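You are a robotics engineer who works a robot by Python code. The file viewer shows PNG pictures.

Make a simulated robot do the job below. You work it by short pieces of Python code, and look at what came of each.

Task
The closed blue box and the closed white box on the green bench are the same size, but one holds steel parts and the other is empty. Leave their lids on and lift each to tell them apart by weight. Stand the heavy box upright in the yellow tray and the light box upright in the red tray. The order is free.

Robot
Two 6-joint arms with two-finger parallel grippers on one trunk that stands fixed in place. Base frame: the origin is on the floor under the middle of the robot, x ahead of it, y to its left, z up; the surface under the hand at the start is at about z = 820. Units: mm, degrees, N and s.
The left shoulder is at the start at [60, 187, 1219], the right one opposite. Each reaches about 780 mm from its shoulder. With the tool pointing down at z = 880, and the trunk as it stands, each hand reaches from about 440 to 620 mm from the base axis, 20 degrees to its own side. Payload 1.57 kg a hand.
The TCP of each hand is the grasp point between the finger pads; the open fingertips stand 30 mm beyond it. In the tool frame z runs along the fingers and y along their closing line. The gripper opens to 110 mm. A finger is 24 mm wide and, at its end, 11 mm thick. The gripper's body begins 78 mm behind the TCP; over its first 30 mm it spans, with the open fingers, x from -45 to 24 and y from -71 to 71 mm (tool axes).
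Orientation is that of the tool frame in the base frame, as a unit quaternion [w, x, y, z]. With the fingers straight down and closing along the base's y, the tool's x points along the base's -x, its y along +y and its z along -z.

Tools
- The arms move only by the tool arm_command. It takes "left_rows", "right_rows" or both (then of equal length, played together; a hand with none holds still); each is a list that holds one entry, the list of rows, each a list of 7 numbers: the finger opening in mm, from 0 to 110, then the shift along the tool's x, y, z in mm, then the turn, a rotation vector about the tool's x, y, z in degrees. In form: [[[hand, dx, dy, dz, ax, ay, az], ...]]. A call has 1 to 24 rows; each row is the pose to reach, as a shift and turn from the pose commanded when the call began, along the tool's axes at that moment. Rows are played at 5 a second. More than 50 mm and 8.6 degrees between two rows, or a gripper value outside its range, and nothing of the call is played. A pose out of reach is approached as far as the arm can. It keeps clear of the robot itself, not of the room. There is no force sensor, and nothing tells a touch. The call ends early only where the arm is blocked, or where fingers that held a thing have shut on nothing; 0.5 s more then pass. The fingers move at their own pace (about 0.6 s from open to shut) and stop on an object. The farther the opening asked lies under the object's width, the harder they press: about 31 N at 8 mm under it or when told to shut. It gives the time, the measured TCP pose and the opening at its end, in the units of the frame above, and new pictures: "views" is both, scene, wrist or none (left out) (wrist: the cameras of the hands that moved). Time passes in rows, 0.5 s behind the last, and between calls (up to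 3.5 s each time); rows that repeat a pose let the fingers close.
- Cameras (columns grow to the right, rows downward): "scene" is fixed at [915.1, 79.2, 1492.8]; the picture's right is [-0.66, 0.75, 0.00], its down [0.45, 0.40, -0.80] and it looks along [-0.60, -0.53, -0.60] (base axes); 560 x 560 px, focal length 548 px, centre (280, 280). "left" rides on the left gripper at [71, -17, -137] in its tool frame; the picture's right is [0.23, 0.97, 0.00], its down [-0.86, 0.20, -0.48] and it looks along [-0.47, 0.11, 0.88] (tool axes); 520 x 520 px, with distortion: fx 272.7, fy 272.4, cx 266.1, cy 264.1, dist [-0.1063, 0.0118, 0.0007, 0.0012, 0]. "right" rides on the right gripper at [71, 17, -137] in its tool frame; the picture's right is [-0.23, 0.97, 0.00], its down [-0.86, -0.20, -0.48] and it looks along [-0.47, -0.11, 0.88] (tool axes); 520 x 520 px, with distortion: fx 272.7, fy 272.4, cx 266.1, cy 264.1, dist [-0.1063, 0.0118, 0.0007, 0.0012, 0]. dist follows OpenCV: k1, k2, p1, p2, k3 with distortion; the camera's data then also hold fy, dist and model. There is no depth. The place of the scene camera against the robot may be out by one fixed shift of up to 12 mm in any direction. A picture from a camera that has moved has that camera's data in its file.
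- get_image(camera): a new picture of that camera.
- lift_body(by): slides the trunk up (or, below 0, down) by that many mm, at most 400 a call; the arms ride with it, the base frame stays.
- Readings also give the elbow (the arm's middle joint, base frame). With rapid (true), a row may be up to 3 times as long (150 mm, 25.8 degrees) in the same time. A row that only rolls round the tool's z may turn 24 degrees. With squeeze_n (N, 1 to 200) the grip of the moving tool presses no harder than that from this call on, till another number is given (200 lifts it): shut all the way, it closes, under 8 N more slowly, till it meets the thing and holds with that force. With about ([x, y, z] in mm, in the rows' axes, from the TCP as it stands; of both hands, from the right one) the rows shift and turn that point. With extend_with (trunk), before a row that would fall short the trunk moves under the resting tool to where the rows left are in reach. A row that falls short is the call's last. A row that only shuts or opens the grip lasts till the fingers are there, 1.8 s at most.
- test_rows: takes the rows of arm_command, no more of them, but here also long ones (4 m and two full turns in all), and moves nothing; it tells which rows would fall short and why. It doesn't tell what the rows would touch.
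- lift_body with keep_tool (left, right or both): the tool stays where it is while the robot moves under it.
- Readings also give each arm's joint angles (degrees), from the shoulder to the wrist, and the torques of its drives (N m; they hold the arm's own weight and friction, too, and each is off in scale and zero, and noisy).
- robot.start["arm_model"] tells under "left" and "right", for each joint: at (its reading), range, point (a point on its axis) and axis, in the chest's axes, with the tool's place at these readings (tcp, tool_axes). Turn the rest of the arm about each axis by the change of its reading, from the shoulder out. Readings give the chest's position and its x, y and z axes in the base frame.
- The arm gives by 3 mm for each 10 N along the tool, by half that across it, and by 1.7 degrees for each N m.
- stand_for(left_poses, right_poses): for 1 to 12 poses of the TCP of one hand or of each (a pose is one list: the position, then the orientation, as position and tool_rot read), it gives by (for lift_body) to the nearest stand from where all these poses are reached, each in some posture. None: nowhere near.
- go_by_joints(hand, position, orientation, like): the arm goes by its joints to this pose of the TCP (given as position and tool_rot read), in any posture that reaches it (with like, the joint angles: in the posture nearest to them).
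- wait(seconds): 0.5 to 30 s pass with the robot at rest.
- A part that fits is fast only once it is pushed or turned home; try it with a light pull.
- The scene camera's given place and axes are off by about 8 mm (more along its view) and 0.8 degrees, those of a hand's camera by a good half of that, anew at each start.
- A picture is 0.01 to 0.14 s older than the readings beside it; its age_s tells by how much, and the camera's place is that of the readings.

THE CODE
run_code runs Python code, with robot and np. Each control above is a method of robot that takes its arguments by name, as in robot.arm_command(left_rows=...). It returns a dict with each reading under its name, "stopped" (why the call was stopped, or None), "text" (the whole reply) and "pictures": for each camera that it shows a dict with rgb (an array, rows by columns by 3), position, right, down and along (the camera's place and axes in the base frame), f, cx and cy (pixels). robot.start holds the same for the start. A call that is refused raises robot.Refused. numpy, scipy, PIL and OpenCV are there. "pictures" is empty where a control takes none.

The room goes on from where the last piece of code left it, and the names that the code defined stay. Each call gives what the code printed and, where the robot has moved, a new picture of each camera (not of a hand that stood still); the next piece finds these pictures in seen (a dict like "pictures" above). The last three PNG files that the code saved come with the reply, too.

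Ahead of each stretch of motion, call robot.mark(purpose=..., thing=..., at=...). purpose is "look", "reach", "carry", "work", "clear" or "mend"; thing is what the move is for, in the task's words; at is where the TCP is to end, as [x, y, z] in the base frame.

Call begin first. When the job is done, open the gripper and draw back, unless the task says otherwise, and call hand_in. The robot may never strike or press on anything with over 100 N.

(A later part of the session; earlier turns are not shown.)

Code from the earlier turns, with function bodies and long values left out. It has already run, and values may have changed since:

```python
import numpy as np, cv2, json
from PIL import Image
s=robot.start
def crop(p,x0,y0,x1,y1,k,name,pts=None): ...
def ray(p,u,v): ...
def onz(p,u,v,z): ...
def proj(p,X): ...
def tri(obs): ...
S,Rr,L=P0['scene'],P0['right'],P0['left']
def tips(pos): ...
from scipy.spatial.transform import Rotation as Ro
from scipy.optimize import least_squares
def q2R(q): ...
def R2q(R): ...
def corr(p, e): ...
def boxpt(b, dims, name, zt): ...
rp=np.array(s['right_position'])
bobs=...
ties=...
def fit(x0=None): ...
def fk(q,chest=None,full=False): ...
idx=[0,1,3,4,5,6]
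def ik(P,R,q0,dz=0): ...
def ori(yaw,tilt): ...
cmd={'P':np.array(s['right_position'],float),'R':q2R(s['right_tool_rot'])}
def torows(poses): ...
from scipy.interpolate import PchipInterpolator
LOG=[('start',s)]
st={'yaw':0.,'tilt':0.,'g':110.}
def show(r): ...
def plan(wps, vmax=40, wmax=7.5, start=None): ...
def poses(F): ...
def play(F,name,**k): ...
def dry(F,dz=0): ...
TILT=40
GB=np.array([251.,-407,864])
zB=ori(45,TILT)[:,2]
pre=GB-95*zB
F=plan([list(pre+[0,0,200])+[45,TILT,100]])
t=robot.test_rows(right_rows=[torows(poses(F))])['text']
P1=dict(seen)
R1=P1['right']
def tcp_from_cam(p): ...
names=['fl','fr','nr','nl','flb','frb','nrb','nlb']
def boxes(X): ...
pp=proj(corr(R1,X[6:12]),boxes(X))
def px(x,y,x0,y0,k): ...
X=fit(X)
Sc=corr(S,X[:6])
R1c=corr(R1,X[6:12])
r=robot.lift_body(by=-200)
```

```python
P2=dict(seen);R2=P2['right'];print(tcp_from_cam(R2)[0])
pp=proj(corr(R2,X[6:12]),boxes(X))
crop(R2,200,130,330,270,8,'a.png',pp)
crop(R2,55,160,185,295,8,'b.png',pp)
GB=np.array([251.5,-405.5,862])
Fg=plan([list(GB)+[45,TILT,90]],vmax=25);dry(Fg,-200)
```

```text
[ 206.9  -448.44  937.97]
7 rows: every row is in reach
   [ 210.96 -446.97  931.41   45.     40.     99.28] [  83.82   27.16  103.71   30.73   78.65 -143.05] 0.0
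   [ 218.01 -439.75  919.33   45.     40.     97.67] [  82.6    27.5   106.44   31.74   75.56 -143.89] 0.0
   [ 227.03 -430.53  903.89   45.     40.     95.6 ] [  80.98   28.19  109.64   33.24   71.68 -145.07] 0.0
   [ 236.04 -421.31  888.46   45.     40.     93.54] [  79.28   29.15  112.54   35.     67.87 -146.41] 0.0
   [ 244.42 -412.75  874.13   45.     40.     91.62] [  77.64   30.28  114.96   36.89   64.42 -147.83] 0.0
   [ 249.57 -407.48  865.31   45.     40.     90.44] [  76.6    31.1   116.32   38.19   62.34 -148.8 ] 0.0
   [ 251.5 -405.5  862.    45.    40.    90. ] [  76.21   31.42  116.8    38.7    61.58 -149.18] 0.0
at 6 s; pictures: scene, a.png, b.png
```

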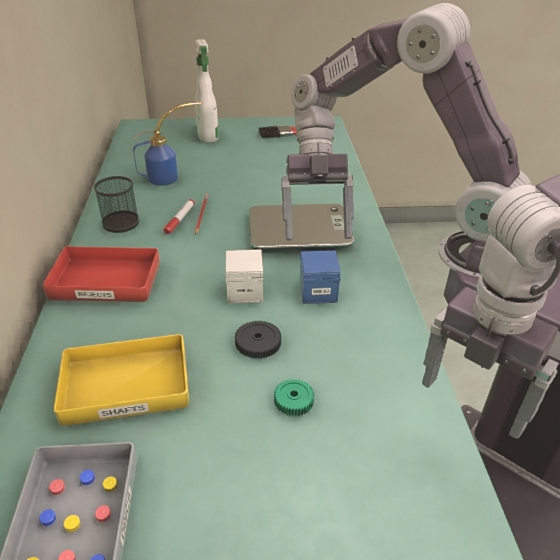

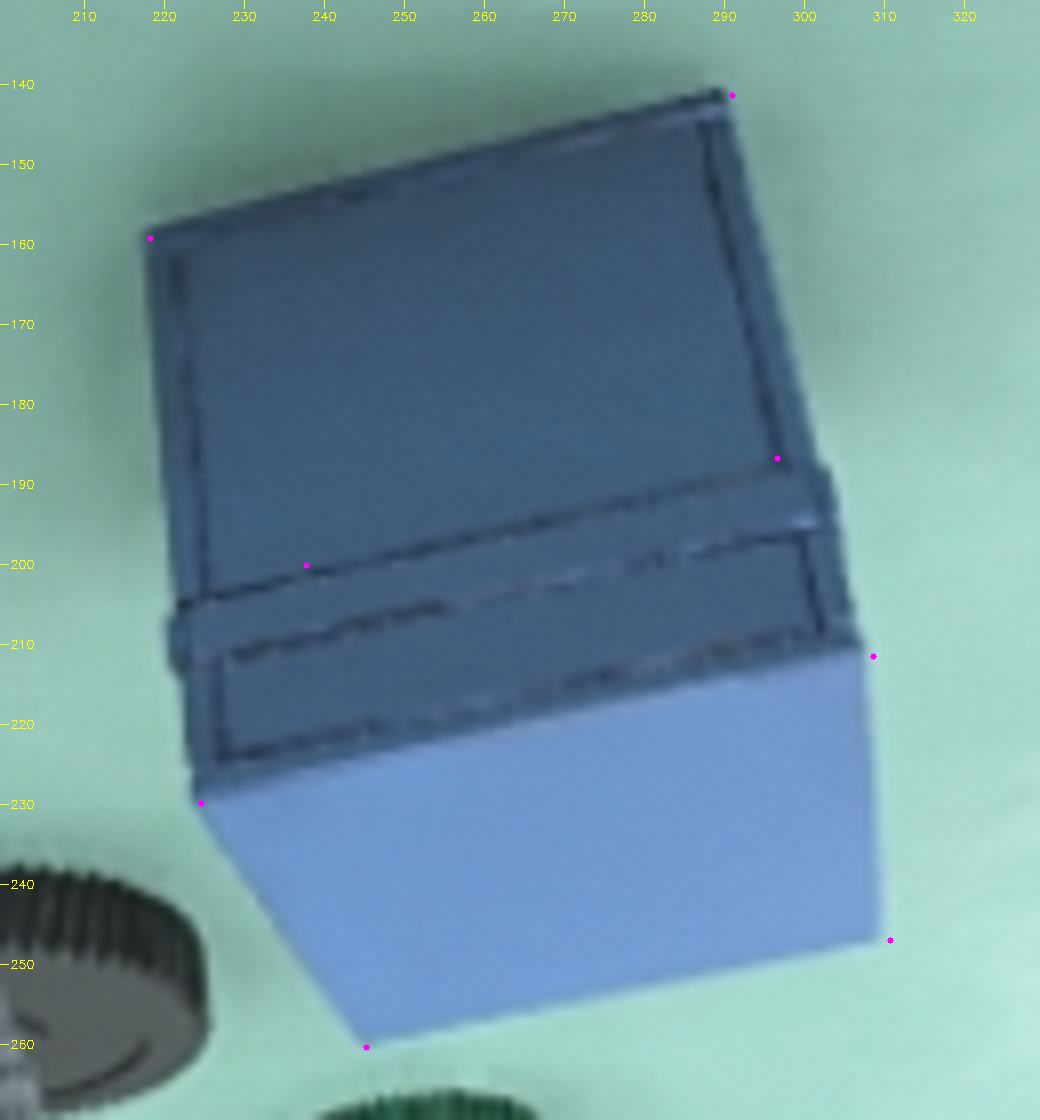

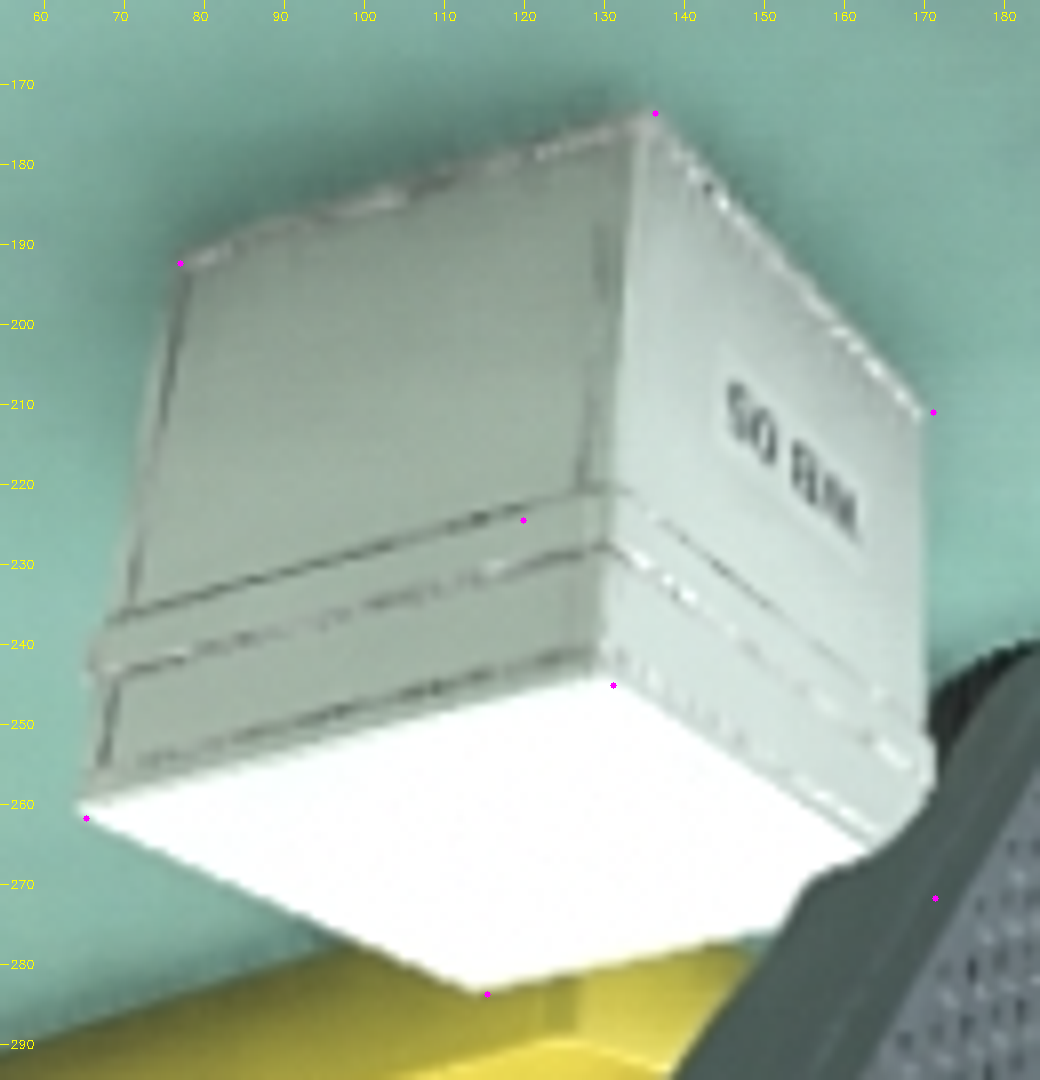

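```python
GB=np.array([251.5,-406.,862])
Fg=plan([list(GB)+[45,TILT,88]],vmax=25)
Fg=np.vstack([Fg,list(GB)+[45,TILT,50],list(GB)+[45,TILT,50]])
robot.mark(purpose='reach',thing='blue box',at=[float(v) for v in GB])
r=play(Fg,'gripB')
if r['stopped'] is None and 58<r['right_gripper_width']<70:
    up=GB+[0,0,76]
    robot.mark(purpose='carry',thing='blue box (lift it to feel its weight)',at=[float(v) for v in up])
    r=play(plan([list(up)+[45,TILT,50]],vmax=22),'liftB')
def lever(r):
    P,R,pts,axs=fk(r['right_joint angles'],r['chest position'],True)
    return np.array([a@np.cross(P-p,[0,0,9.81])/1000 for p,a in zip(pts,axs)])
for n,r in LOG: print(n,np.array(r['right_joint torques']),'per kg',lever(r))
```

```text
stopped None
  t 9.0
  right_position [251.1, -404.6, 862.9]
  right_tool_rot [0.315, -0.36, 0.869, 0.127]
  right_gripper_width 66.5
  right_joint angles [76.2, 30.7, 0.0, 117.7, 38.9, 61.1, -149.6]
  right_joint torques [-0.41, -9.02, -0.98, -2.41, 0.49, 0.76, -0.01]
  chest position [-0.8, -1.8, 1017.8]
  err [-0.4  1.4  0.9] [-0.45 -0.04 -0.12]
stopped None
  t 10.6
  right_position [248.6, -405.2, 939.3]
  right_tool_rot [0.315, -0.361, 0.868, 0.129]
  right_gripper_width 66.5
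  right_joint angles [76.7, 20.0, 0.0, 113.5, 34.8, 73.2, -140.2]
  right_joint torques [-0.19, -8.44, -0.73, -3.31, 0.75, 0.76, -0.06]
  chest position [-0.7, -1.8, 1017.8]
  err [-2.9  0.8  1.3] [-0.28 -0.01  0.09]
start [-0.38 -8.84 -0.84 -3.51  0.04  0.02 -0.06] per kg [-0.   -3.44  0.   -2.11 -0.   -0.    0.  ]
over [-0.2  -9.29 -0.86 -3.09  0.56  0.62 -0.11] per kg [-0.   -2.68  0.   -1.14  0.91  1.22 -0.  ]
pre [-0.05 -9.11 -0.76 -3.19  0.55  0.71 -0.05] per kg [-0.   -2.67  0.   -1.14  0.91  1.22 -0.  ]
gripB [-0.41 -9.02 -0.98 -2.41  0.49  0.76 -0.01] per kg [-0.   -2.5   0.   -0.79  0.69  1.31 -0.  ]
liftB [-0.19 -8.44 -0.73 -3.31  0.75  0.76 -0.06] per kg [-0.   -2.49  0.   -1.22  0.94  1.16 -0.  ]
at 11 s; pictures: scene, right
```

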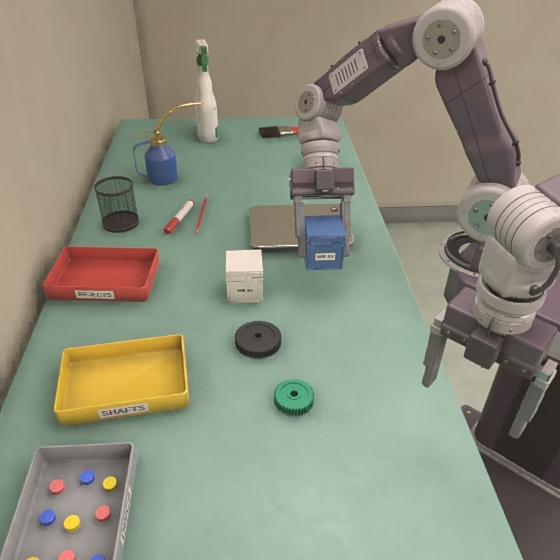

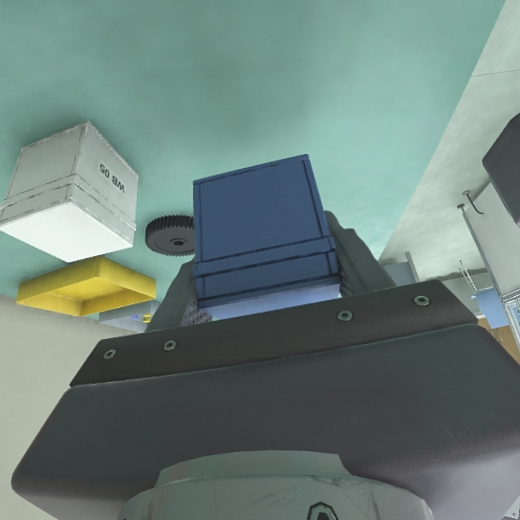

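```python
robot.mark(purpose='look',thing='blue box (hold still to read its weight)',at=[float(v) for v in cmd['P']])
for i in range(3):
    r=robot.wait(seconds=0.5);LOG.append(('liftB',r));print(r['t'],r['right_joint torques'],r['left_joint torques'],r['right_position'])
T={n:np.mean([r['right_joint torques'] for m,r in LOG if m in ms],0) for n,ms in(('empty',('over','pre')),('B',('liftB',)))}
print(T)
def feats(r):
    P,R,pts,axs=fk(r['right_joint angles'],r['chest position'],True)
    g=np.array([0,0,9.81])/1000
    return {'upper':axs[1]@np.cross(pts[3]-pts[1],g),'fore':axs[1]@np.cross(pts[5]-pts[3],g),'hand':axs[1]@np.cross(P-pts[5],g)}
for n,r in LOG: print(n,{k:round(float(v),2) for k,v in feats(r).items()},r['right_joint torques'][1],r['right_joint torques'][3])
```

```text
11.1 [-0.45, -8.67, -0.97, -3.12, 0.66, 0.72, -0.07] [-0.43, -11.18, 0.02, -4.33, 0.0, -0.08, -0.08] [248.5, -405.1, 939.2]
11.6 [-0.56, -8.49, -0.85, -3.11, 0.66, 0.79, -0.06] [-0.33, -11.01, 0.01, -4.22, -0.03, -0.09, -0.07] [248.5, -405.1, 939.2]
12.1 [-0.42, -8.47, -1.0, -3.17, 0.67, 0.73, -0.02] [-0.43, -11.1, 0.05, -4.2, 0.0, -0.11, -0.04] [248.5, -405.1, 939.2]
{'empty': array([-0.12, -9.2 , -0.81, -3.14,  0.56,  0.67, -0.08]), 'B': array([-0.41, -8.52, -0.89, -3.18,  0.69,  0.75, -0.05])}
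start {'upper': -1.33, 'fore': -2.11, 'hand': -0.0} -8.84 -3.51
over {'upper': -1.54, 'fore': -2.1, 'hand': 0.96} -9.29 -3.09
pre {'upper': -1.54, 'fore': -2.1, 'hand': 0.97} -9.11 -3.19
gripB {'upper': -1.71, 'fore': -1.57, 'hand': 0.78} -9.02 -2.41
liftB {'upper': -1.27, 'fore': -2.01, 'hand': 0.79} -8.44 -3.31
liftB {'upper': -1.27, 'fore': -2.01, 'hand': 0.79} -8.67 -3.12
liftB {'upper': -1.27, 'fore': -2.01, 'hand': 0.79} -8.49 -3.11
liftB {'upper': -1.27, 'fore': -2.01, 'hand': 0.79} -8.47 -3.17
at 12 s; pictures: scene
```

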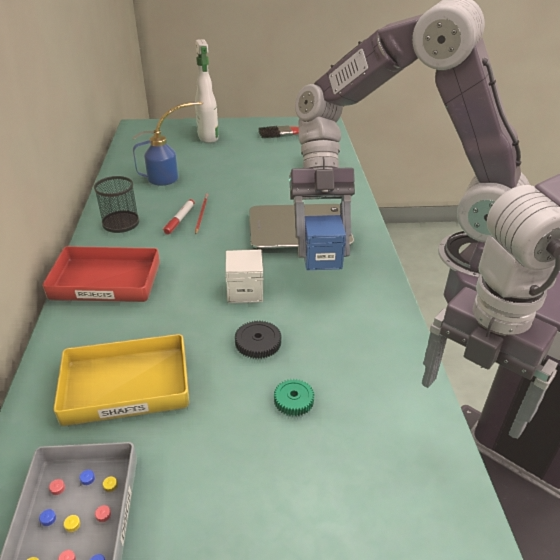

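```python
TR={}
for n,c in {'red':[(64,245.5),(158,247.5),(144.5,287.5),(41.5,285.7)],'yel':[(63.5,349),(182,333),(187,392),(53.5,411.5)]}.items():
    p=np.array([onz(Sc,u,v,856.7) for u,v in c]);d=(p[0]+p[3]-p[1]-p[2])/2;TR[n]=(p,p.mean(0),np.degrees(np.arctan2(d[1],d[0])));print(n,p[:,:2].ravel(),TR[n][1:])
r=robot.get_image(camera='right');R3=r['pictures']['right']
Pg=np.array([l for n,l in LOG if n=='gripB'][0]['right_position']);Pn=tcp_from_cam(R3)[0]
crop(R3,170,140,370,340,5,'a.png',proj(corr(R3,X[6:12]),boxes(X)[8:]+Pn-Pg))
yr=TR['red'][2];ur=np.array([np.cos(np.radians(yr)),np.sin(np.radians(yr))]);PR=TR['red'][1][:2]-18*ur;print(PR)
Fc=plan([[280,-440,968,33,TILT,50],[375,-570,974,-8,TILT,50],list(PR-32*ur)+[942,yr+7,TILT,50],list(PR-3*ur)+[900,yr,TILT,50],list(PR)+[864,yr,TILT,50]],vmax=34,wmax=7)
dry(Fc,-200)
```

```text
red [ 509.85 -850.23  388.7  -705.61  486.62 -622.86  607.84 -765.52] (array([ 498.25, -736.05,  856.7 ]), np.float64(-49.84593594812658))
yel [ 669.64 -592.69  520.38 -481.04  598.22 -380.09  746.57 -493.4 ] (array([ 633.7, -486.8,  856.7]), np.float64(-37.08416168593369))
[ 486.65 -722.3 ]
18 rows: every row is in reach
   [ 257.04 -412.42  945.4    42.68   40.     50.  ] [  76.11   20.41  111.32   35.93   73.79 -137.06] 0.0
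   [ 269.47 -427.07  961.24   37.46   40.     50.  ] [  75.74   19.47  108.6    37.9    74.14 -131.19] 0.0
   [ 285.24 -446.66  968.71   30.76   40.     50.  ] [  75.04   19.73  106.25   40.57   72.02 -125.04] 0.0
   [ 300.68 -466.83  970.53   24.06   40.     50.  ] [  74.11   20.56  104.46   43.11   68.59 -119.46] 0.0
   [ 315.9  -487.45  971.93   17.37   40.     50.  ] [  72.93   21.48  102.65   45.31   64.71 -113.71] 0.0
   [ 331.11 -508.52  972.93   10.67   40.     50.  ] [  71.49   22.56  100.66   47.06   60.44 -107.7 ] 0.0
   [ 346.48 -530.09  973.58    3.97   40.     50.  ] [  69.77   23.88   98.35   48.19   55.87 -101.23] 0.0
   [ 362.22 -552.19  973.92   -2.72   40.     50.  ] [ 67.8   25.54  95.53  48.47  51.13 -94.05] 0.0
   [ 378.51 -574.88  973.94   -9.42   40.     50.  ] [ 65.62  27.67  91.97  47.52  46.38 -85.81] 0.0
   [ 395.44 -598.93  972.18  -16.12   40.     50.  ] [ 63.32  30.62  87.35  44.98  41.83 -76.25] 0.0
   [ 412.82 -623.97  968.28  -22.81   40.     50.  ] [ 60.99  34.47  81.5   40.36  37.83 -64.91] 0.0
   [ 430.49 -649.36  962.29  -29.51   40.     50.  ] [ 58.69  39.26  74.2   33.17  34.92 -51.32] 0.0
   [ 448.32 -674.43  953.87  -36.21   40.     50.  ] [ 56.43  45.19  65.02  23.5   33.82 -35.6 ] 0.0
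   [ 466.16 -698.02  941.88  -42.9    40.     50.  ] [ 54.22  52.64  53.25  12.57  35.32 -19.  ] 0.0
   [ 480.14 -714.7   918.19  -48.39   40.     50.  ] [52.41 60.73 42.28  4.25 37.13 -6.45] 0.0
   [ 485.63 -721.09  889.49  -49.85   40.     50.  ] [51.93 65.8  38.31  2.25 35.93 -3.39] 0.0
   [ 486.56 -722.2   870.97  -49.85   40.     50.  ] [51.92 67.69 38.57  2.37 33.78 -3.53] 0.0
   [ 486.65 -722.3   864.    -49.85   40.     50.  ] [51.92 68.28 38.92  2.43 32.84 -3.61] 0.0
at 12 s; pictures: scene, a.png
```

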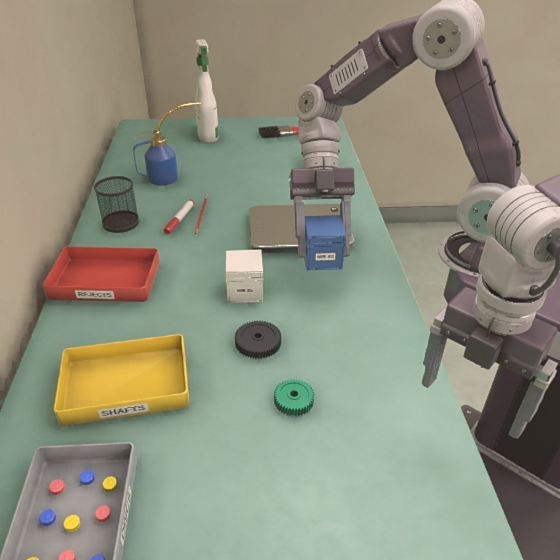

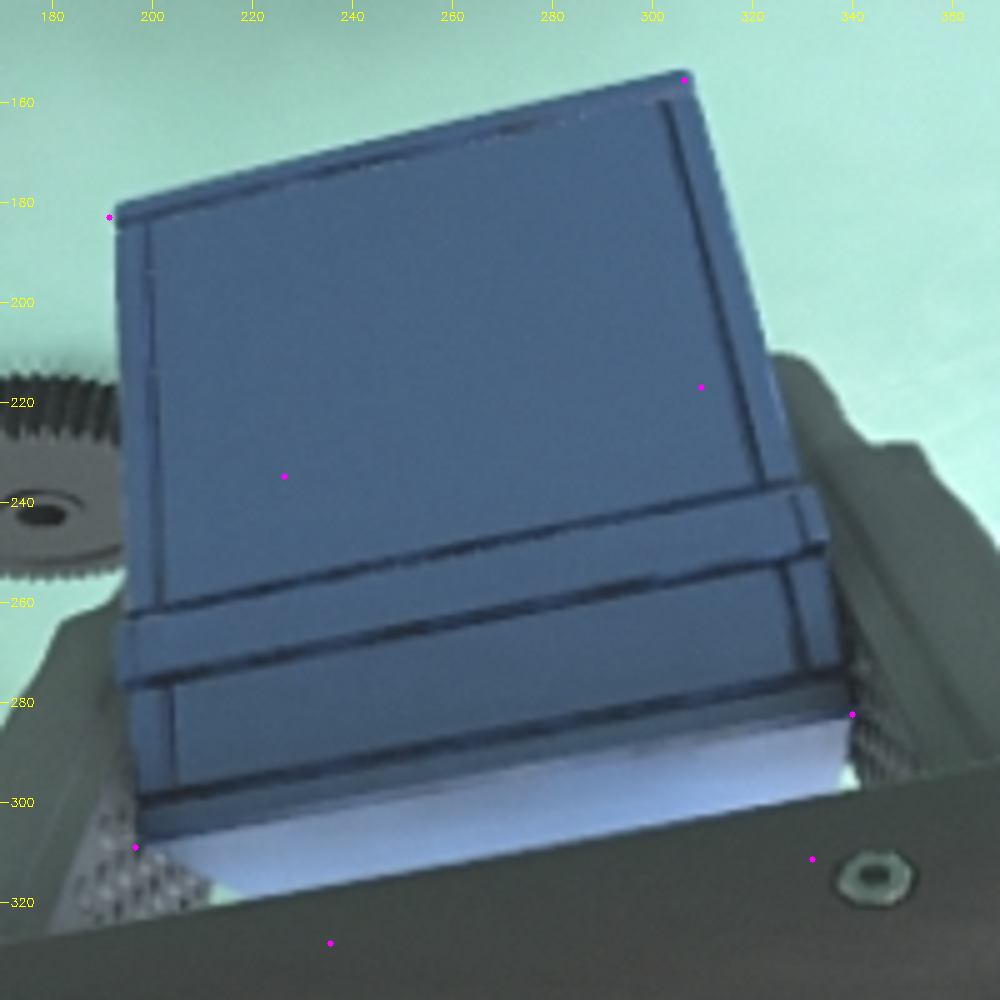

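```python
def soft(F,zs):
    return np.vstack([F[:-2]]+[np.r_[F[-1][:2],F[-1][2]+z,F[-1][3:]] for z in zs])
Fc2=soft(Fc,[11,3.5,0])
robot.mark(purpose='carry',thing='light (blue) box to the red tray',at=[float(v) for v in Fc2[-1][:3]])
r=play(Fc2,'setB')
r=robot.get_image(camera='scene');crop(r['pictures']['scene'],30,200,190,320,8,'a.png')
```

```text
stopped None
  t 16.4
  right_position [485.2, -719.9, 866.8]
  right_tool_rot [0.309, 0.396, 0.852, -0.145]
  right_gripper_width 66.5
  right_joint angles [51.9, 66.4, 0.0, 42.0, 2.4, 31.6, -3.7]
  right_joint torques [-0.57, -13.59, -0.91, -4.28, 0.03, -0.58, 0.05]
  chest position [0.2, -1.8, 1018.3]
  err [-1.45  2.4   2.8 ] [-0.03  0.15 -0.06]
at 16 s; pictures: scene, right, a.png
```

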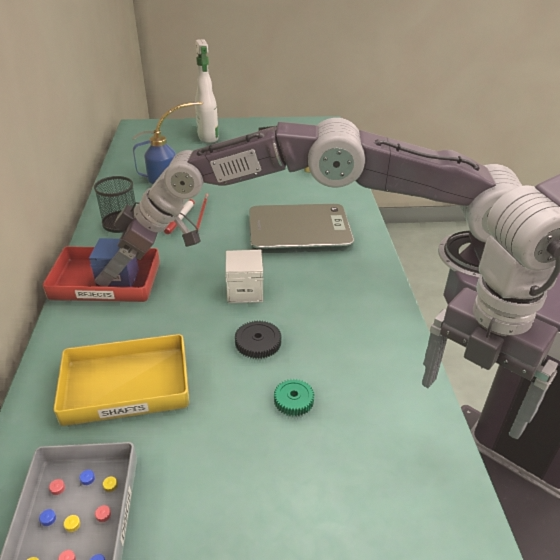

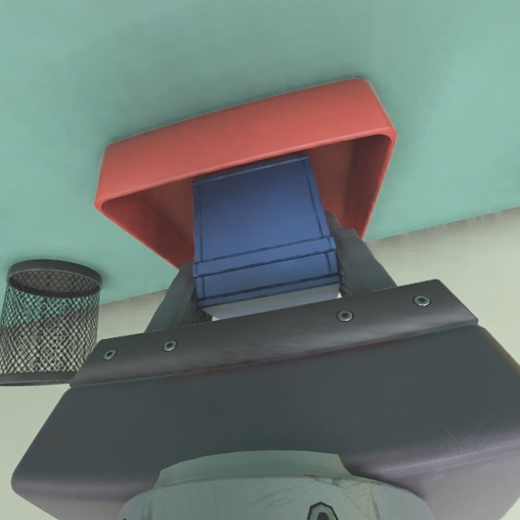

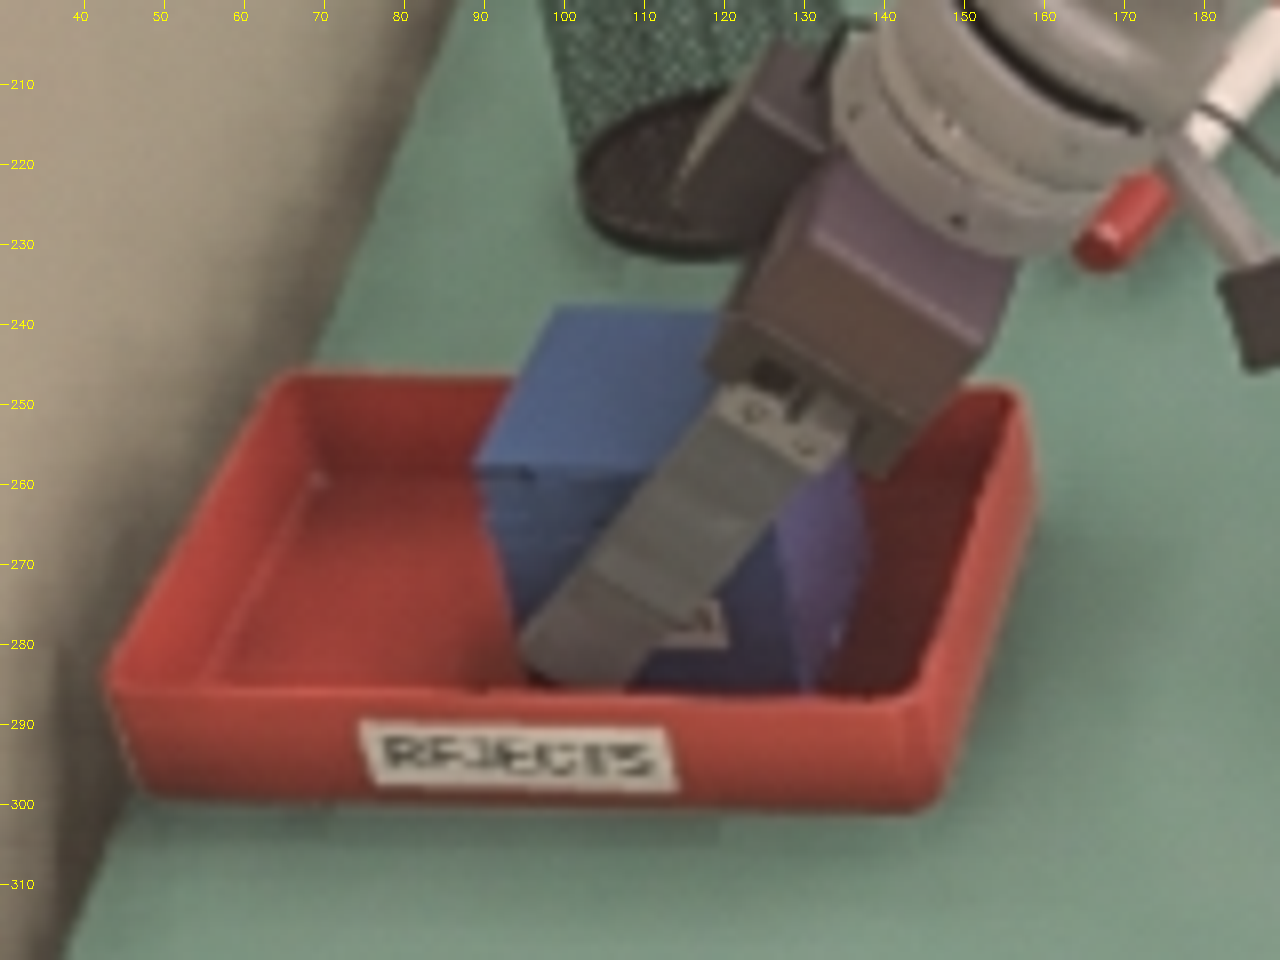

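```python
T2=25
GW=np.array([345.2,-513.8,862]);yw=-44.8
c0=list(cmd['P'])+[yr,TILT,80]
Fr=np.vstack([c0,c0,plan([list(PR-22*ur)+[915,yr,TILT-1,80],list(PR-75*ur)+[955,yr,TILT-6,84],[375,-548,958,yw-1,T2,96],list(GW[:2])+[942,yw,T2,96]],vmax=36,start=c0)])
Fg=plan([list(GW)+[yw,T2,88]],vmax=25,start=list(Fr[-1]))
Fl=plan([list(GW[:2])+[942,yw,T2,88]],vmax=22,start=list(Fg[-1]))
yy=TR['yel'][2];uy=np.array([np.cos(np.radians(yy)),np.sin(np.radians(yy))]);PY=TR['yel'][1][:2]-24*uy
def toyel(start): return soft(plan([[460,-490,946,-41,T2,50],list(PY-[36,0])+[933,yy,T2,50],list(PY-3*uy)+[900,yy,T2,50],list(PY)+[864,yy,T2,50]],vmax=32,start=start),[11,3.5,0])
Fy=toyel(list(Fl[-1][:5])+[50])
allF=np.vstack([Fr,Fg,Fl,Fy]);print(len(allF))
dry(np.vstack([allF[3::2],allF[-1]]),-200)
```

```text
39
19 rows: every row is in reach
   [ 478.17 -712.25  900.67  -49.85   39.48   80.  ] [51.96 60.89 45.64  2.38 34.04 -3.58] 0.0
   [ 447.44 -676.93  950.39  -49.85   35.4    82.68] [52.19 47.32 58.99  2.17 38.34 -3.59] 0.0
   [ 412.65 -618.36  957.04  -48.66   29.29   89.81] [51.29 35.24 76.72  2.04 38.8  -3.86] 0.0
   [ 380.96 -556.93  957.98  -46.1    25.12   95.82] [49.83 24.26 93.29  2.59 37.41 -5.4 ] 0.0
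   [ 349.89 -518.59  945.16  -44.93   25.     96.  ] [ 50.01  16.37 108.73   4.26  30.06  -8.27] 0.0
   [ 345.2  -513.8   934.76  -44.8    25.     95.28] [ 50.14  16.21 111.66   4.89  27.31  -9.16] 0.0
   [ 345.2  -513.8   897.67  -44.8    25.     91.57] [ 50.14  20.41 115.16   6.68  19.65 -11.11] 0.0
   [ 345.2  -513.8   866.46  -44.8    25.     88.45] [ 50.14  24.59 117.28   9.71  13.41 -14.26] 0.0
   [ 345.2  -513.8   869.24  -44.8    25.     88.  ] [ 50.14  24.2  117.12   9.33  13.96 -13.88] 0.0
   [ 345.2  -513.8   906.33  -44.8    25.     88.  ] [ 50.14  19.35 114.44   6.15  21.42 -10.54] 0.0
   [ 345.2  -513.8   937.54  -44.8    25.     88.  ] [ 50.14  15.93 111.36   4.8   27.9   -9.06] 0.0
   [ 355.26 -511.45  942.96  -44.47   25.     50.  ] [ 48.67  16.24 109.48   3.59  29.38  -6.91] 0.0
   [ 407.11 -500.06  945.61  -42.75   25.     50.  ] [ 41.82  21.11 101.31  -0.75  32.59   1.5 ] 0.0
   [ 465.73 -489.    945.97  -40.8    25.     50.  ] [35.58 28.29 89.45 -3.65 37.41  7.67] 0.0
   [ 524.41 -479.05  942.38  -38.45   25.     50.  ] [30.69 37.44 74.24 -4.76 43.62 10.53] 0.0
   [ 582.54 -472.07  931.63  -37.08   25.     50.  ] [26.83 50.2  52.63 -5.44 52.65 12.65] 0.0
   [ 613.58 -470.83  887.36  -37.08   25.     50.  ] [25.17 61.84 39.26 -6.16 54.53 14.44] 0.0
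   [ 614.56 -472.33  867.5   -37.08   25.     50.  ] [25.27 63.33 40.69 -6.35 51.62 14.71] 0.0
   [ 614.56 -472.33  864.    -37.08   25.     50.  ] [25.27 63.52 41.11 -6.4  51.02 14.8 ] 0.0
at 16 s; pictures: scene
```

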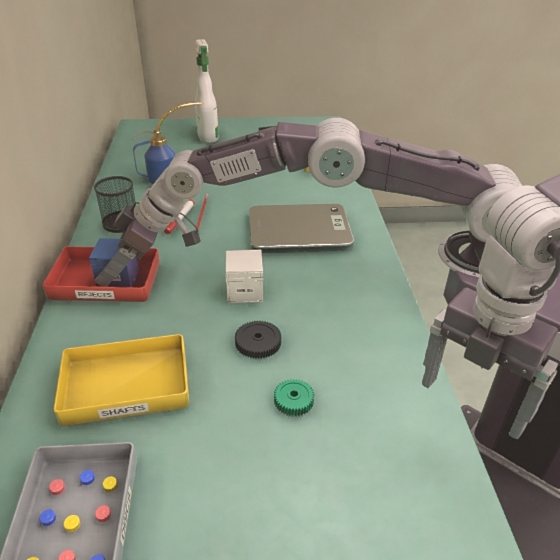

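```python
Fr=np.vstack([c0,c0,plan([list(PR-20*ur)+[912,yr,TILT-1,80],list(PR-55*ur)+[946,yr,TILT-4,80]],vmax=32,start=c0)])
robot.mark(purpose='clear',thing='light (blue) box',at=[float(v) for v in Fr[-1][:3]])
r=play(Fr,'clearB')
if r['stopped'] is None:
    robot.mark(purpose='reach',thing='white box',at=[float(v) for v in GW])
    r=play(plan([[390,-580,956,yw-2,T2+2,94],list(GW[:2])+[942,yw,T2,96]],vmax=38),'preW')
```

```text
stopped None
  t 19.6
  right_position [448.1, -676.1, 947.7]
  right_tool_rot [0.28, 0.401, 0.862, -0.133]
  right_gripper_width 80.6
  right_joint angles [52.0, 46.3, 0.0, 61.8, 1.8, 35.7, -3.3]
  right_joint torques [-0.78, -14.15, -1.07, -5.17, -0.05, -0.83, 0.02]
  chest position [0.4, -2.3, 1018.2]
  err [-3.08  4.16  1.7 ] [-0.26  0.13 -0.14]
stopped None
  t 21.5
  right_position [342.0, -511.5, 946.7]
  right_tool_rot [0.203, 0.373, 0.902, -0.083]
  right_gripper_width 96.3
  right_joint angles [50.2, 14.1, 0.0, 111.9, 4.9, 28.8, -9.1]
  right_joint torques [-0.7, -8.46, -1.03, -4.76, 0.02, -0.49, -0.03]
  chest position [-0.0, -1.6, 1018.2]
  err [-3.2  2.3  4.7] [-0.16 -0.3  -0.11]
at 22 s; pictures: scene, right
```

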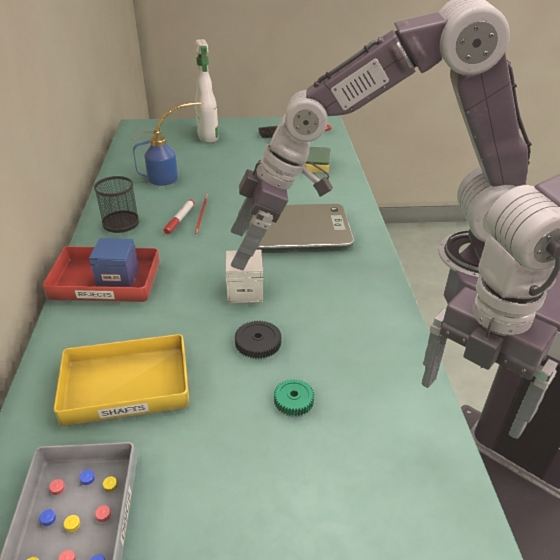

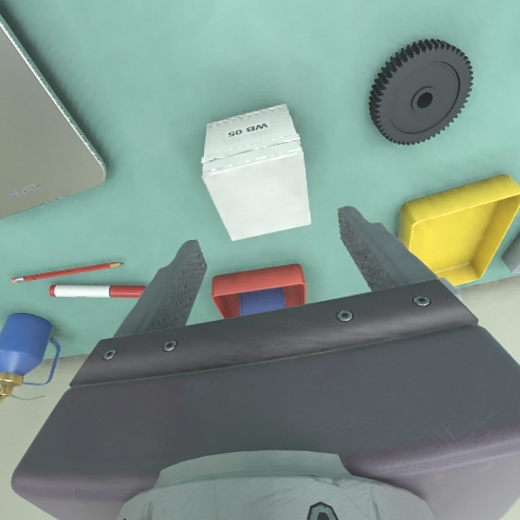

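```python
R4=seen['right'];print(tcp_from_cam(R4)[0])
R4c=corr(R4,X[6:12])
crop(R4,180,85,340,255,6,'a.png',proj(R4c,boxes(X)[:8]))
crop(R4,380,150,520,300,6,'b.png',proj(R4c,TR['yel'][0]))
```

```text
[ 343.37 -513.43  945.33]
at 22 s; pictures: a.png, b.png
```

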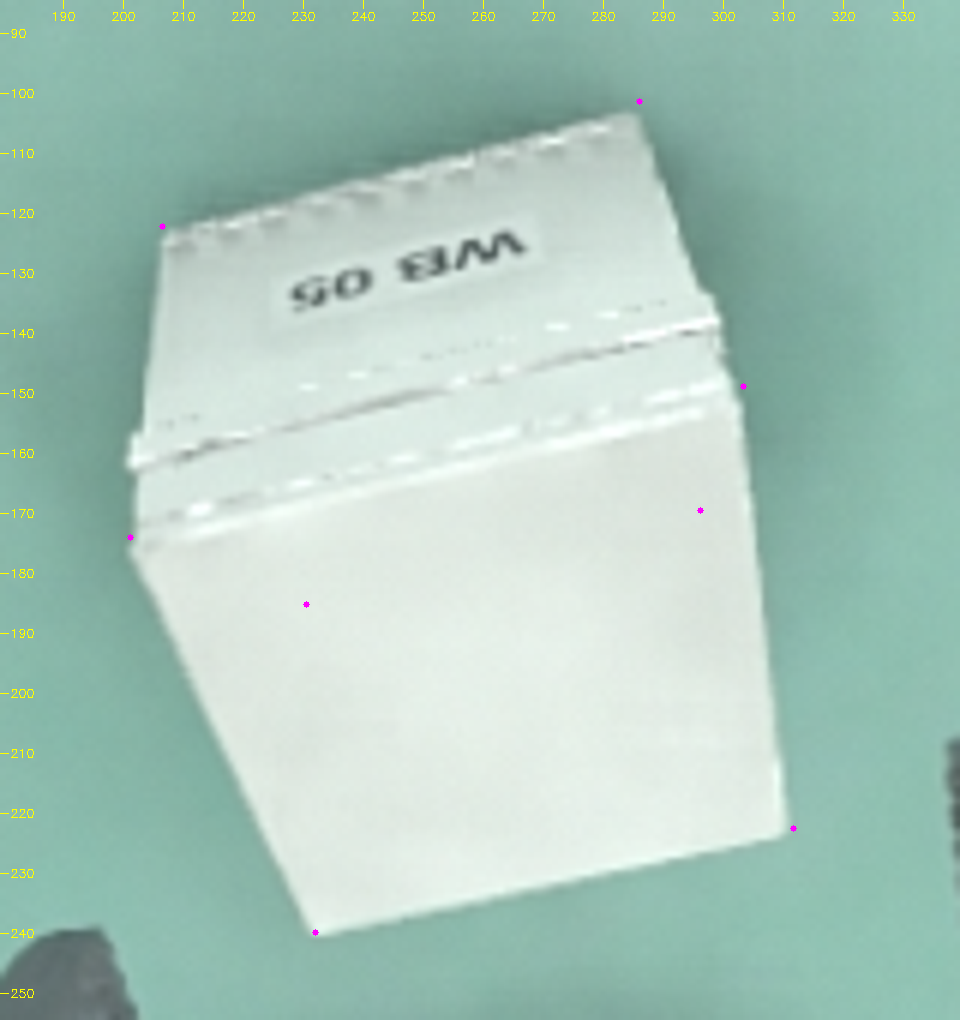

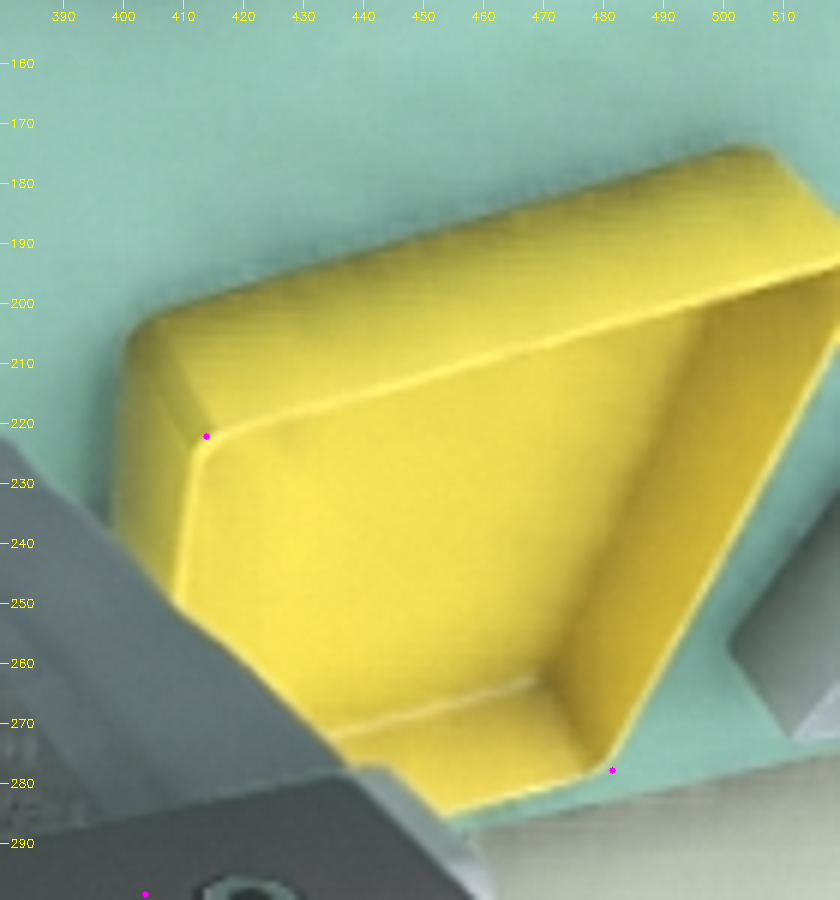

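```python
GW=np.array([347.,-515.,860])
Fg=np.vstack([plan([list(GW)+[yw,T2,88]],vmax=25),list(GW)+[yw,T2,50],list(GW)+[yw,T2,50]])
robot.mark(purpose='reach',thing='white box',at=[float(v) for v in GW])
r=play(Fg,'gripW',views='wrist');Rg=r['pictures']['right']
if r['stopped'] is None and 58<r['right_gripper_width']<70:
    up=np.r_[GW[:2],942]
    robot.mark(purpose='carry',thing='white box (lift it to feel its weight)',at=[float(v) for v in up])
    r=play(plan([list(up)+[yw,T2,50]],vmax=22),'liftW',views='wrist');Rl=r['pictures']['right']
    r=robot.wait(seconds=0.5);LOG.append(('liftW',r))
    b=[l for n,l in LOG if n=='preW'][0]
    for n,l in LOG:
        if n=='liftW': print(l['right_joint torques'],'kg by joints 2,4,6:',((np.array(l['right_joint torques'])-b['right_joint torques'])[[1,3,5]]/lever(l)[[1,3,5]]))
    Image.fromarray(np.hstack([Rg['rgb'][130:340,160:370],Rl['rgb'][130:340,160:370]])).resize((1260,630),Image.BICUBIC).save('a.png')
```

```text
stopped None
  t 23.8
  right_position [344.2, -511.0, 859.8]
  right_tool_rot [0.203, 0.373, 0.902, -0.082]
  right_gripper_width 66.7
  right_joint angles [49.9, 24.9, 0.0, 118.8, 11.8, 11.2, -16.1]
  right_joint torques [-0.81, -9.67, -0.81, -3.71, 0.01, -0.54, -0.07]
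  chest position [0.1, -1.9, 1018.2]
  err [-2.8  4.  -0.2] [-0.06 -0.34 -0.09]
stopped None
  t 25.3
  right_position [345.0, -511.6, 943.8]
  right_tool_rot [0.203, 0.373, 0.902, -0.083]
  right_gripper_width 66.7
  right_joint angles [50.0, 14.7, 0.0, 111.6, 4.7, 28.5, -8.8]
  right_joint torques [-0.41, -9.4, -0.8, -5.38, 0.06, -0.76, 0.0]
  chest position [0.1, -1.9, 1018.2]
  err [-2.   3.4  1.8] [-0.16 -0.3  -0.11]
[-0.41, -9.4, -0.8, -5.38, 0.06, -0.76, 0.0] kg by joints 2,4,6: [0.22 0.19 0.27]
[-0.55, -9.46, -0.95, -5.29, 0.12, -0.78, -0.07] kg by joints 2,4,6: [0.24 0.17 0.29]
at 26 s; pictures: scene, right, a.png
```

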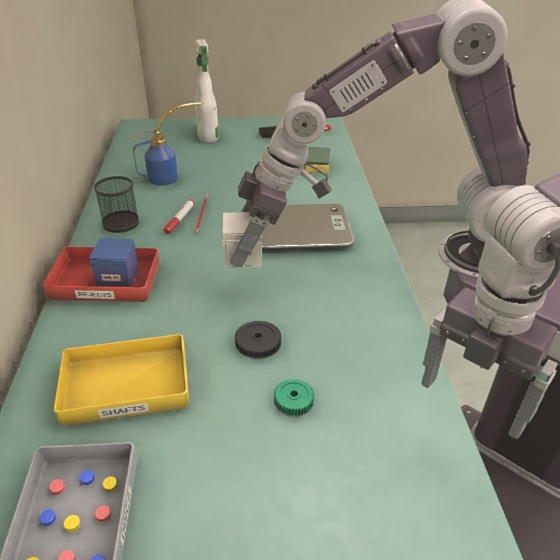

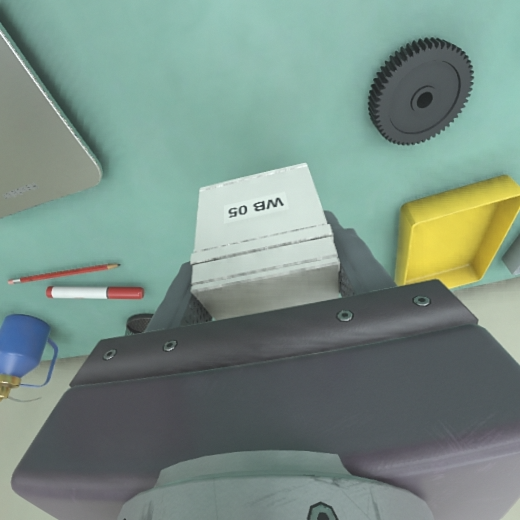

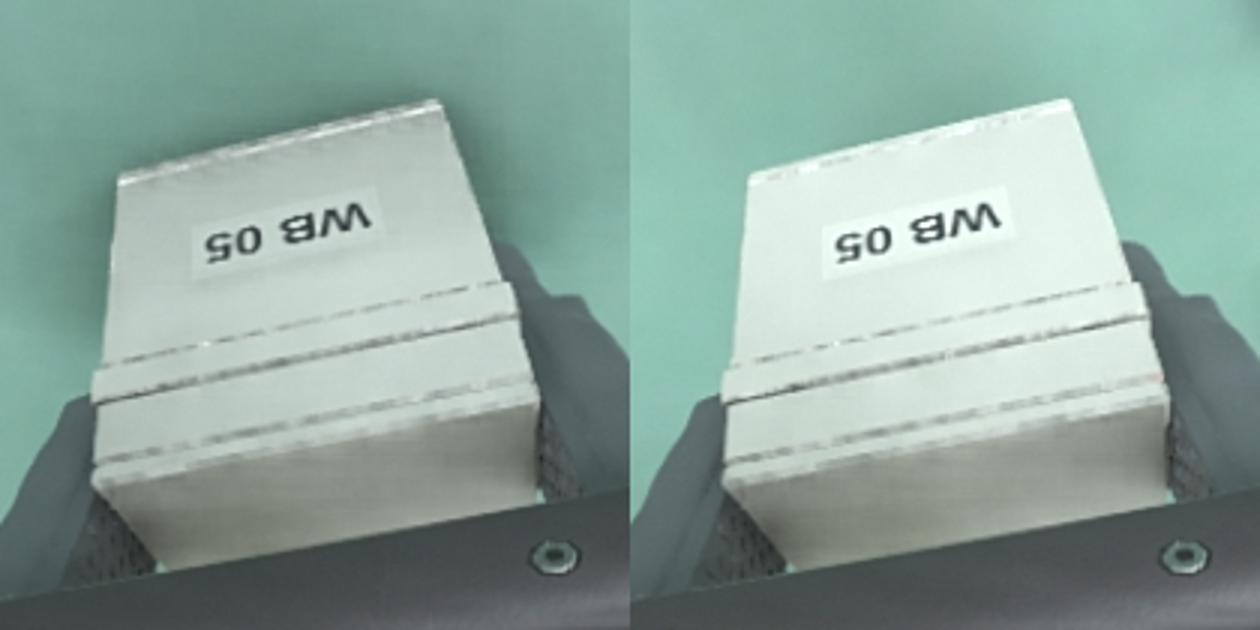

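```python
robot.mark(purpose='look',thing='white box (hold still to read its weight)',at=[float(v) for v in cmd['P']])
for i in range(2):
    r=robot.wait(seconds=0.5);LOG.append(('liftW',r));print(r['right_joint torques'])
# last direction of joints 2,4,5,6
Fo=plan([list(pre+[0,0,200])+[45,TILT,100]],start=list(rp)+[0,0,110]);q=s['right_joint angles'];Q=[]
for w in Fo: q,_=ik(w[:3],ori(w[3],w[4]),q);Q.append(q)
print(np.diff(np.array(Q)[-4:],axis=0))
do=np.sign(Q[-1]-Q[-2])[[1,3,4,5]]
DIR={'start':[0,0,0,0],'over':do,'pre':do,'liftB':[-1,-1,-1,1],'clearB':[-1,1,-1,1],'preW':[-1,1,1,-1],'liftW':[-1,-1,-1,1]}
def massfit(fr=1.):
    data=[]
    for n,r in LOG:
        if n in DIR:
            P,R,pts,axs=fk(r['right_joint angles'],r['chest position'],True);data.append((n,r,P,R,pts,axs))
    sig=np.array([.15,.08,.04,.04]);g=np.array([0,0,9.81e-3])
    def res(x):
        mB,mW,mu,mf,mh,hx,pu,pf=x[:8];off=x[8:12];sc=x[12:16];f=x[16:20];out=[]
        for n,r,P,R,pts,axs in data:
            m={'liftB':mB,'liftW':mW,'overY':mW}.get(n,0)
            h=(mh+m)*(P-pts[5])+hx*R[:,0];fo=pts[5]-pts[3];u=pts[3]-pts[1]
            M4=h+(mf+m)*fo+pf*np.cross(axs[1],fo);M2=M4+(mu+m)*u+pu*np.cross(axs[1],u)
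            t=np.array([axs[1]@np.cross(M2,g),axs[3]@np.cross(M4,g),axs[4]@np.cross(h,g),axs[5]@np.cross(h,g)])
            out+=list((t*(1+sc)+off+f*np.array(DIR[n])-np.array(r['right_joint torques'])[[1,3,4,5]])/sig)
        return np.r_[out,off/[.8,.5,.1,.1],sc/.05,f/(fr*np.array([.4,.25,.06,.06])),hx/15,pu/.15,pf/.15]
    o=least_squares(res,np.r_[.1,.2,3.8,1.6,.55,np.zeros(15)]);C=np.linalg.inv(o.jac.T@o.jac)
    print('blue %.3f+-%.3f white %.3f+-%.3f diff %.3f+-%.3f chi2 %.1f/%d'%(o.x[0],C[0,0]**.5,o.x[1],C[1,1]**.5,o.x[1]-o.x[0],(C[0,0]+C[1,1]-2*C[0,1])**.5,2*o.cost,len(o.fun)-20));print('  ',o.x[2:])
massfit(1);massfit(.01);massfit(5)
```

```text
[-0.38, -9.51, -1.0, -5.15, 0.1, -0.79, -0.08]
[-0.58, -9.26, -0.96, -5.06, 0.1, -0.8, -0.07]
[[ 0.26  2.35  0.   -2.43  0.79  5.06 -4.31]
 [-0.06  1.58  0.   -1.64  0.29  3.15 -2.29]
 [-0.07  0.62  0.   -0.64  0.08  1.19 -0.79]]
blue 0.107+-0.021 white 0.222+-0.023 diff 0.115+-0.027 chi2 57.0/47
   [ 4.27  1.64  0.58 -1.14  0.01 -0.06 -0.01 -0.    0.01  0.03 -0.03  0.06  0.02 -0.05  0.1  -0.06 -0.01 -0.04]
blue 0.114+-0.019 white 0.221+-0.017 diff 0.107+-0.023 chi2 66.1/47
   [ 4.09  1.74  0.59  0.23  0.    0.01 -0.08  0.13  0.01 -0.01 -0.02  0.05  0.01 -0.06  0.   -0.   -0.   -0.  ]
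blue 0.106+-0.021 white 0.220+-0.024 diff 0.114+-0.028 chi2 56.4/47
   [ 4.27  1.64  0.58 -1.45  0.01 -0.06 -0.01 -0.    0.01  0.03 -0.03  0.06  0.02 -0.05  0.1  -0.05 -0.01 -0.04]
at 27 s; pictures: scene
```

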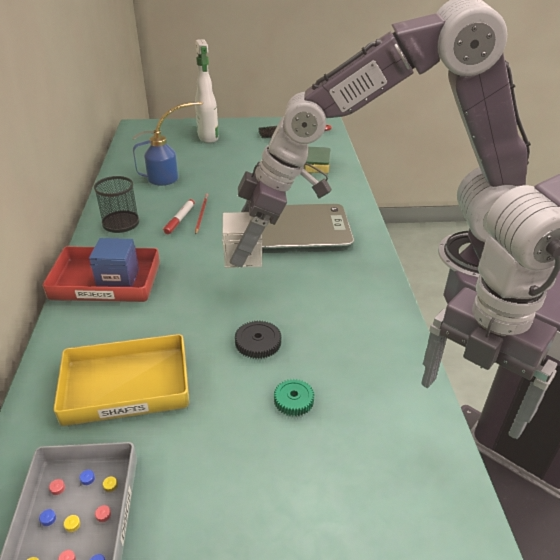

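```python
PY=TR['yel'][1][:2]-19*uy+[0,-1.5]
Fy=plan([[460,-492,946,-41,T2,50],list(PY-[36,0])+[933,yy,T2,50],list(PY-2*uy)+[898,yy,T2,50]],vmax=34)
Fd=plan([list(PY)+[862,yy,T2,50]],vmax=14,start=list(Fy[-1]))
t=robot.test_rows(right_rows=[torows(poses(np.vstack([Fy,Fd])))])['text'];print(t,PY);print(Fy[-5:])
if 'every row' in t:
    robot.mark(purpose='carry',thing='heavy (white) box to the yellow tray',at=[float(v) for v in Fd[-1][:3]])
    r=play(Fy,'overY');DIR['overY']=[1,-1,-1,1];massfit(1);massfit(.01)
```

```text
every row is in reach [ 618.54 -476.85]
[[ 544.41 -480.14  940.23  -37.82   25.     50.  ]
 [ 576.54 -477.18  934.46  -37.11   25.     50.  ]
 [ 601.67 -475.98  918.73  -37.08   25.     50.  ]
 [ 612.93 -475.67  903.76  -37.08   25.     50.  ]
 [ 616.95 -475.64  898.    -37.08   25.     50.  ]]
stopped None
  t 29.5
  right_position [615.8, -474.2, 899.9]
  right_tool_rot [0.207, 0.31, 0.925, -0.07]
  right_gripper_width 66.7
  right_joint angles [25.3, 61.8, 0.0, 36.4, -6.0, 57.2, 13.8]
  right_joint torques [-0.18, -16.9, -1.08, -6.25, -0.09, -0.68, -0.06]
  chest position [2.6, -2.3, 1017.7]
  err [-1.15  1.44  1.9 ] [-0.2  -0.16  0.01]
blue 0.122+-0.020 white 0.224+-0.021 diff 0.102+-0.026 chi2 76.8/51
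   [ 4.17  1.81  0.57  0.11  0.01  0.18 -0.14  0.09  0.02  0.02 -0.03  0.06  0.01 -0.04  0.07  0.01 -0.   -0.03]
blue 0.126+-0.018 white 0.233+-0.015 diff 0.106+-0.022 chi2 80.6/51
   [ 4.08  1.83  0.57  2.09  0.02  0.18 -0.17  0.12  0.03 -0.01 -0.03  0.06  0.01 -0.04  0.   -0.   -0.   -0.  ]
at 29 s; pictures: scene, right
```

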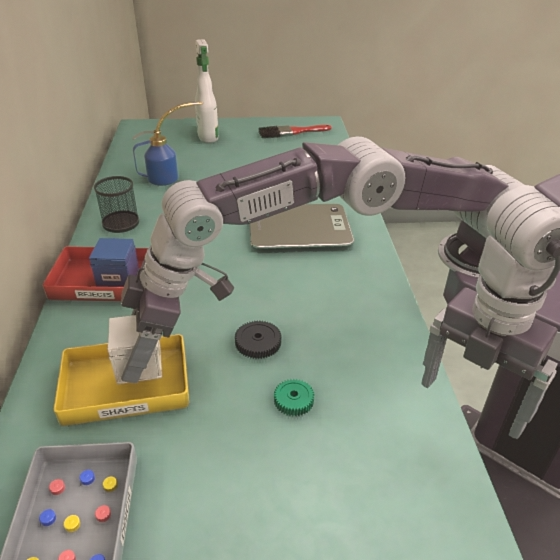

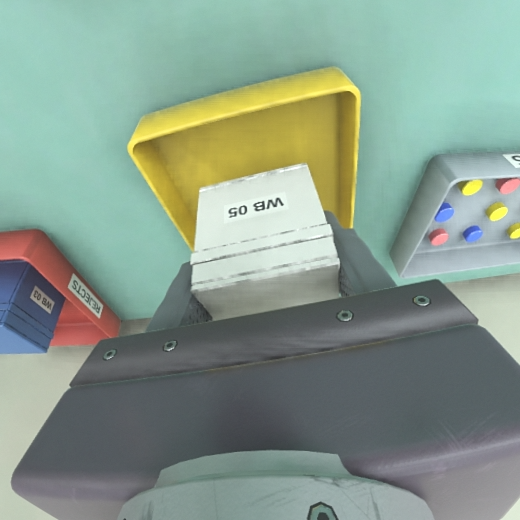

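```python
robot.mark(purpose='carry',thing='heavy (white) box to the yellow tray',at=[float(v) for v in Fd[-1][:3]])
r=play(Fd,'setW')
```

```text
stopped None
  t 30.7
  right_position [616.6, -473.4, 863.7]
  right_tool_rot [0.207, 0.31, 0.925, -0.07]
  right_gripper_width 66.7
  right_joint angles [25.3, 63.3, 0.0, 41.4, -6.5, 50.5, 14.7]
  right_joint torques [-0.2, -16.35, -0.98, -5.21, -0.08, -0.71, -0.07]
  chest position [2.6, -2.3, 1017.7]
  err [-1.94  3.45  1.7 ] [-0.2  -0.16  0.01]
at 31 s; pictures: scene, right
```

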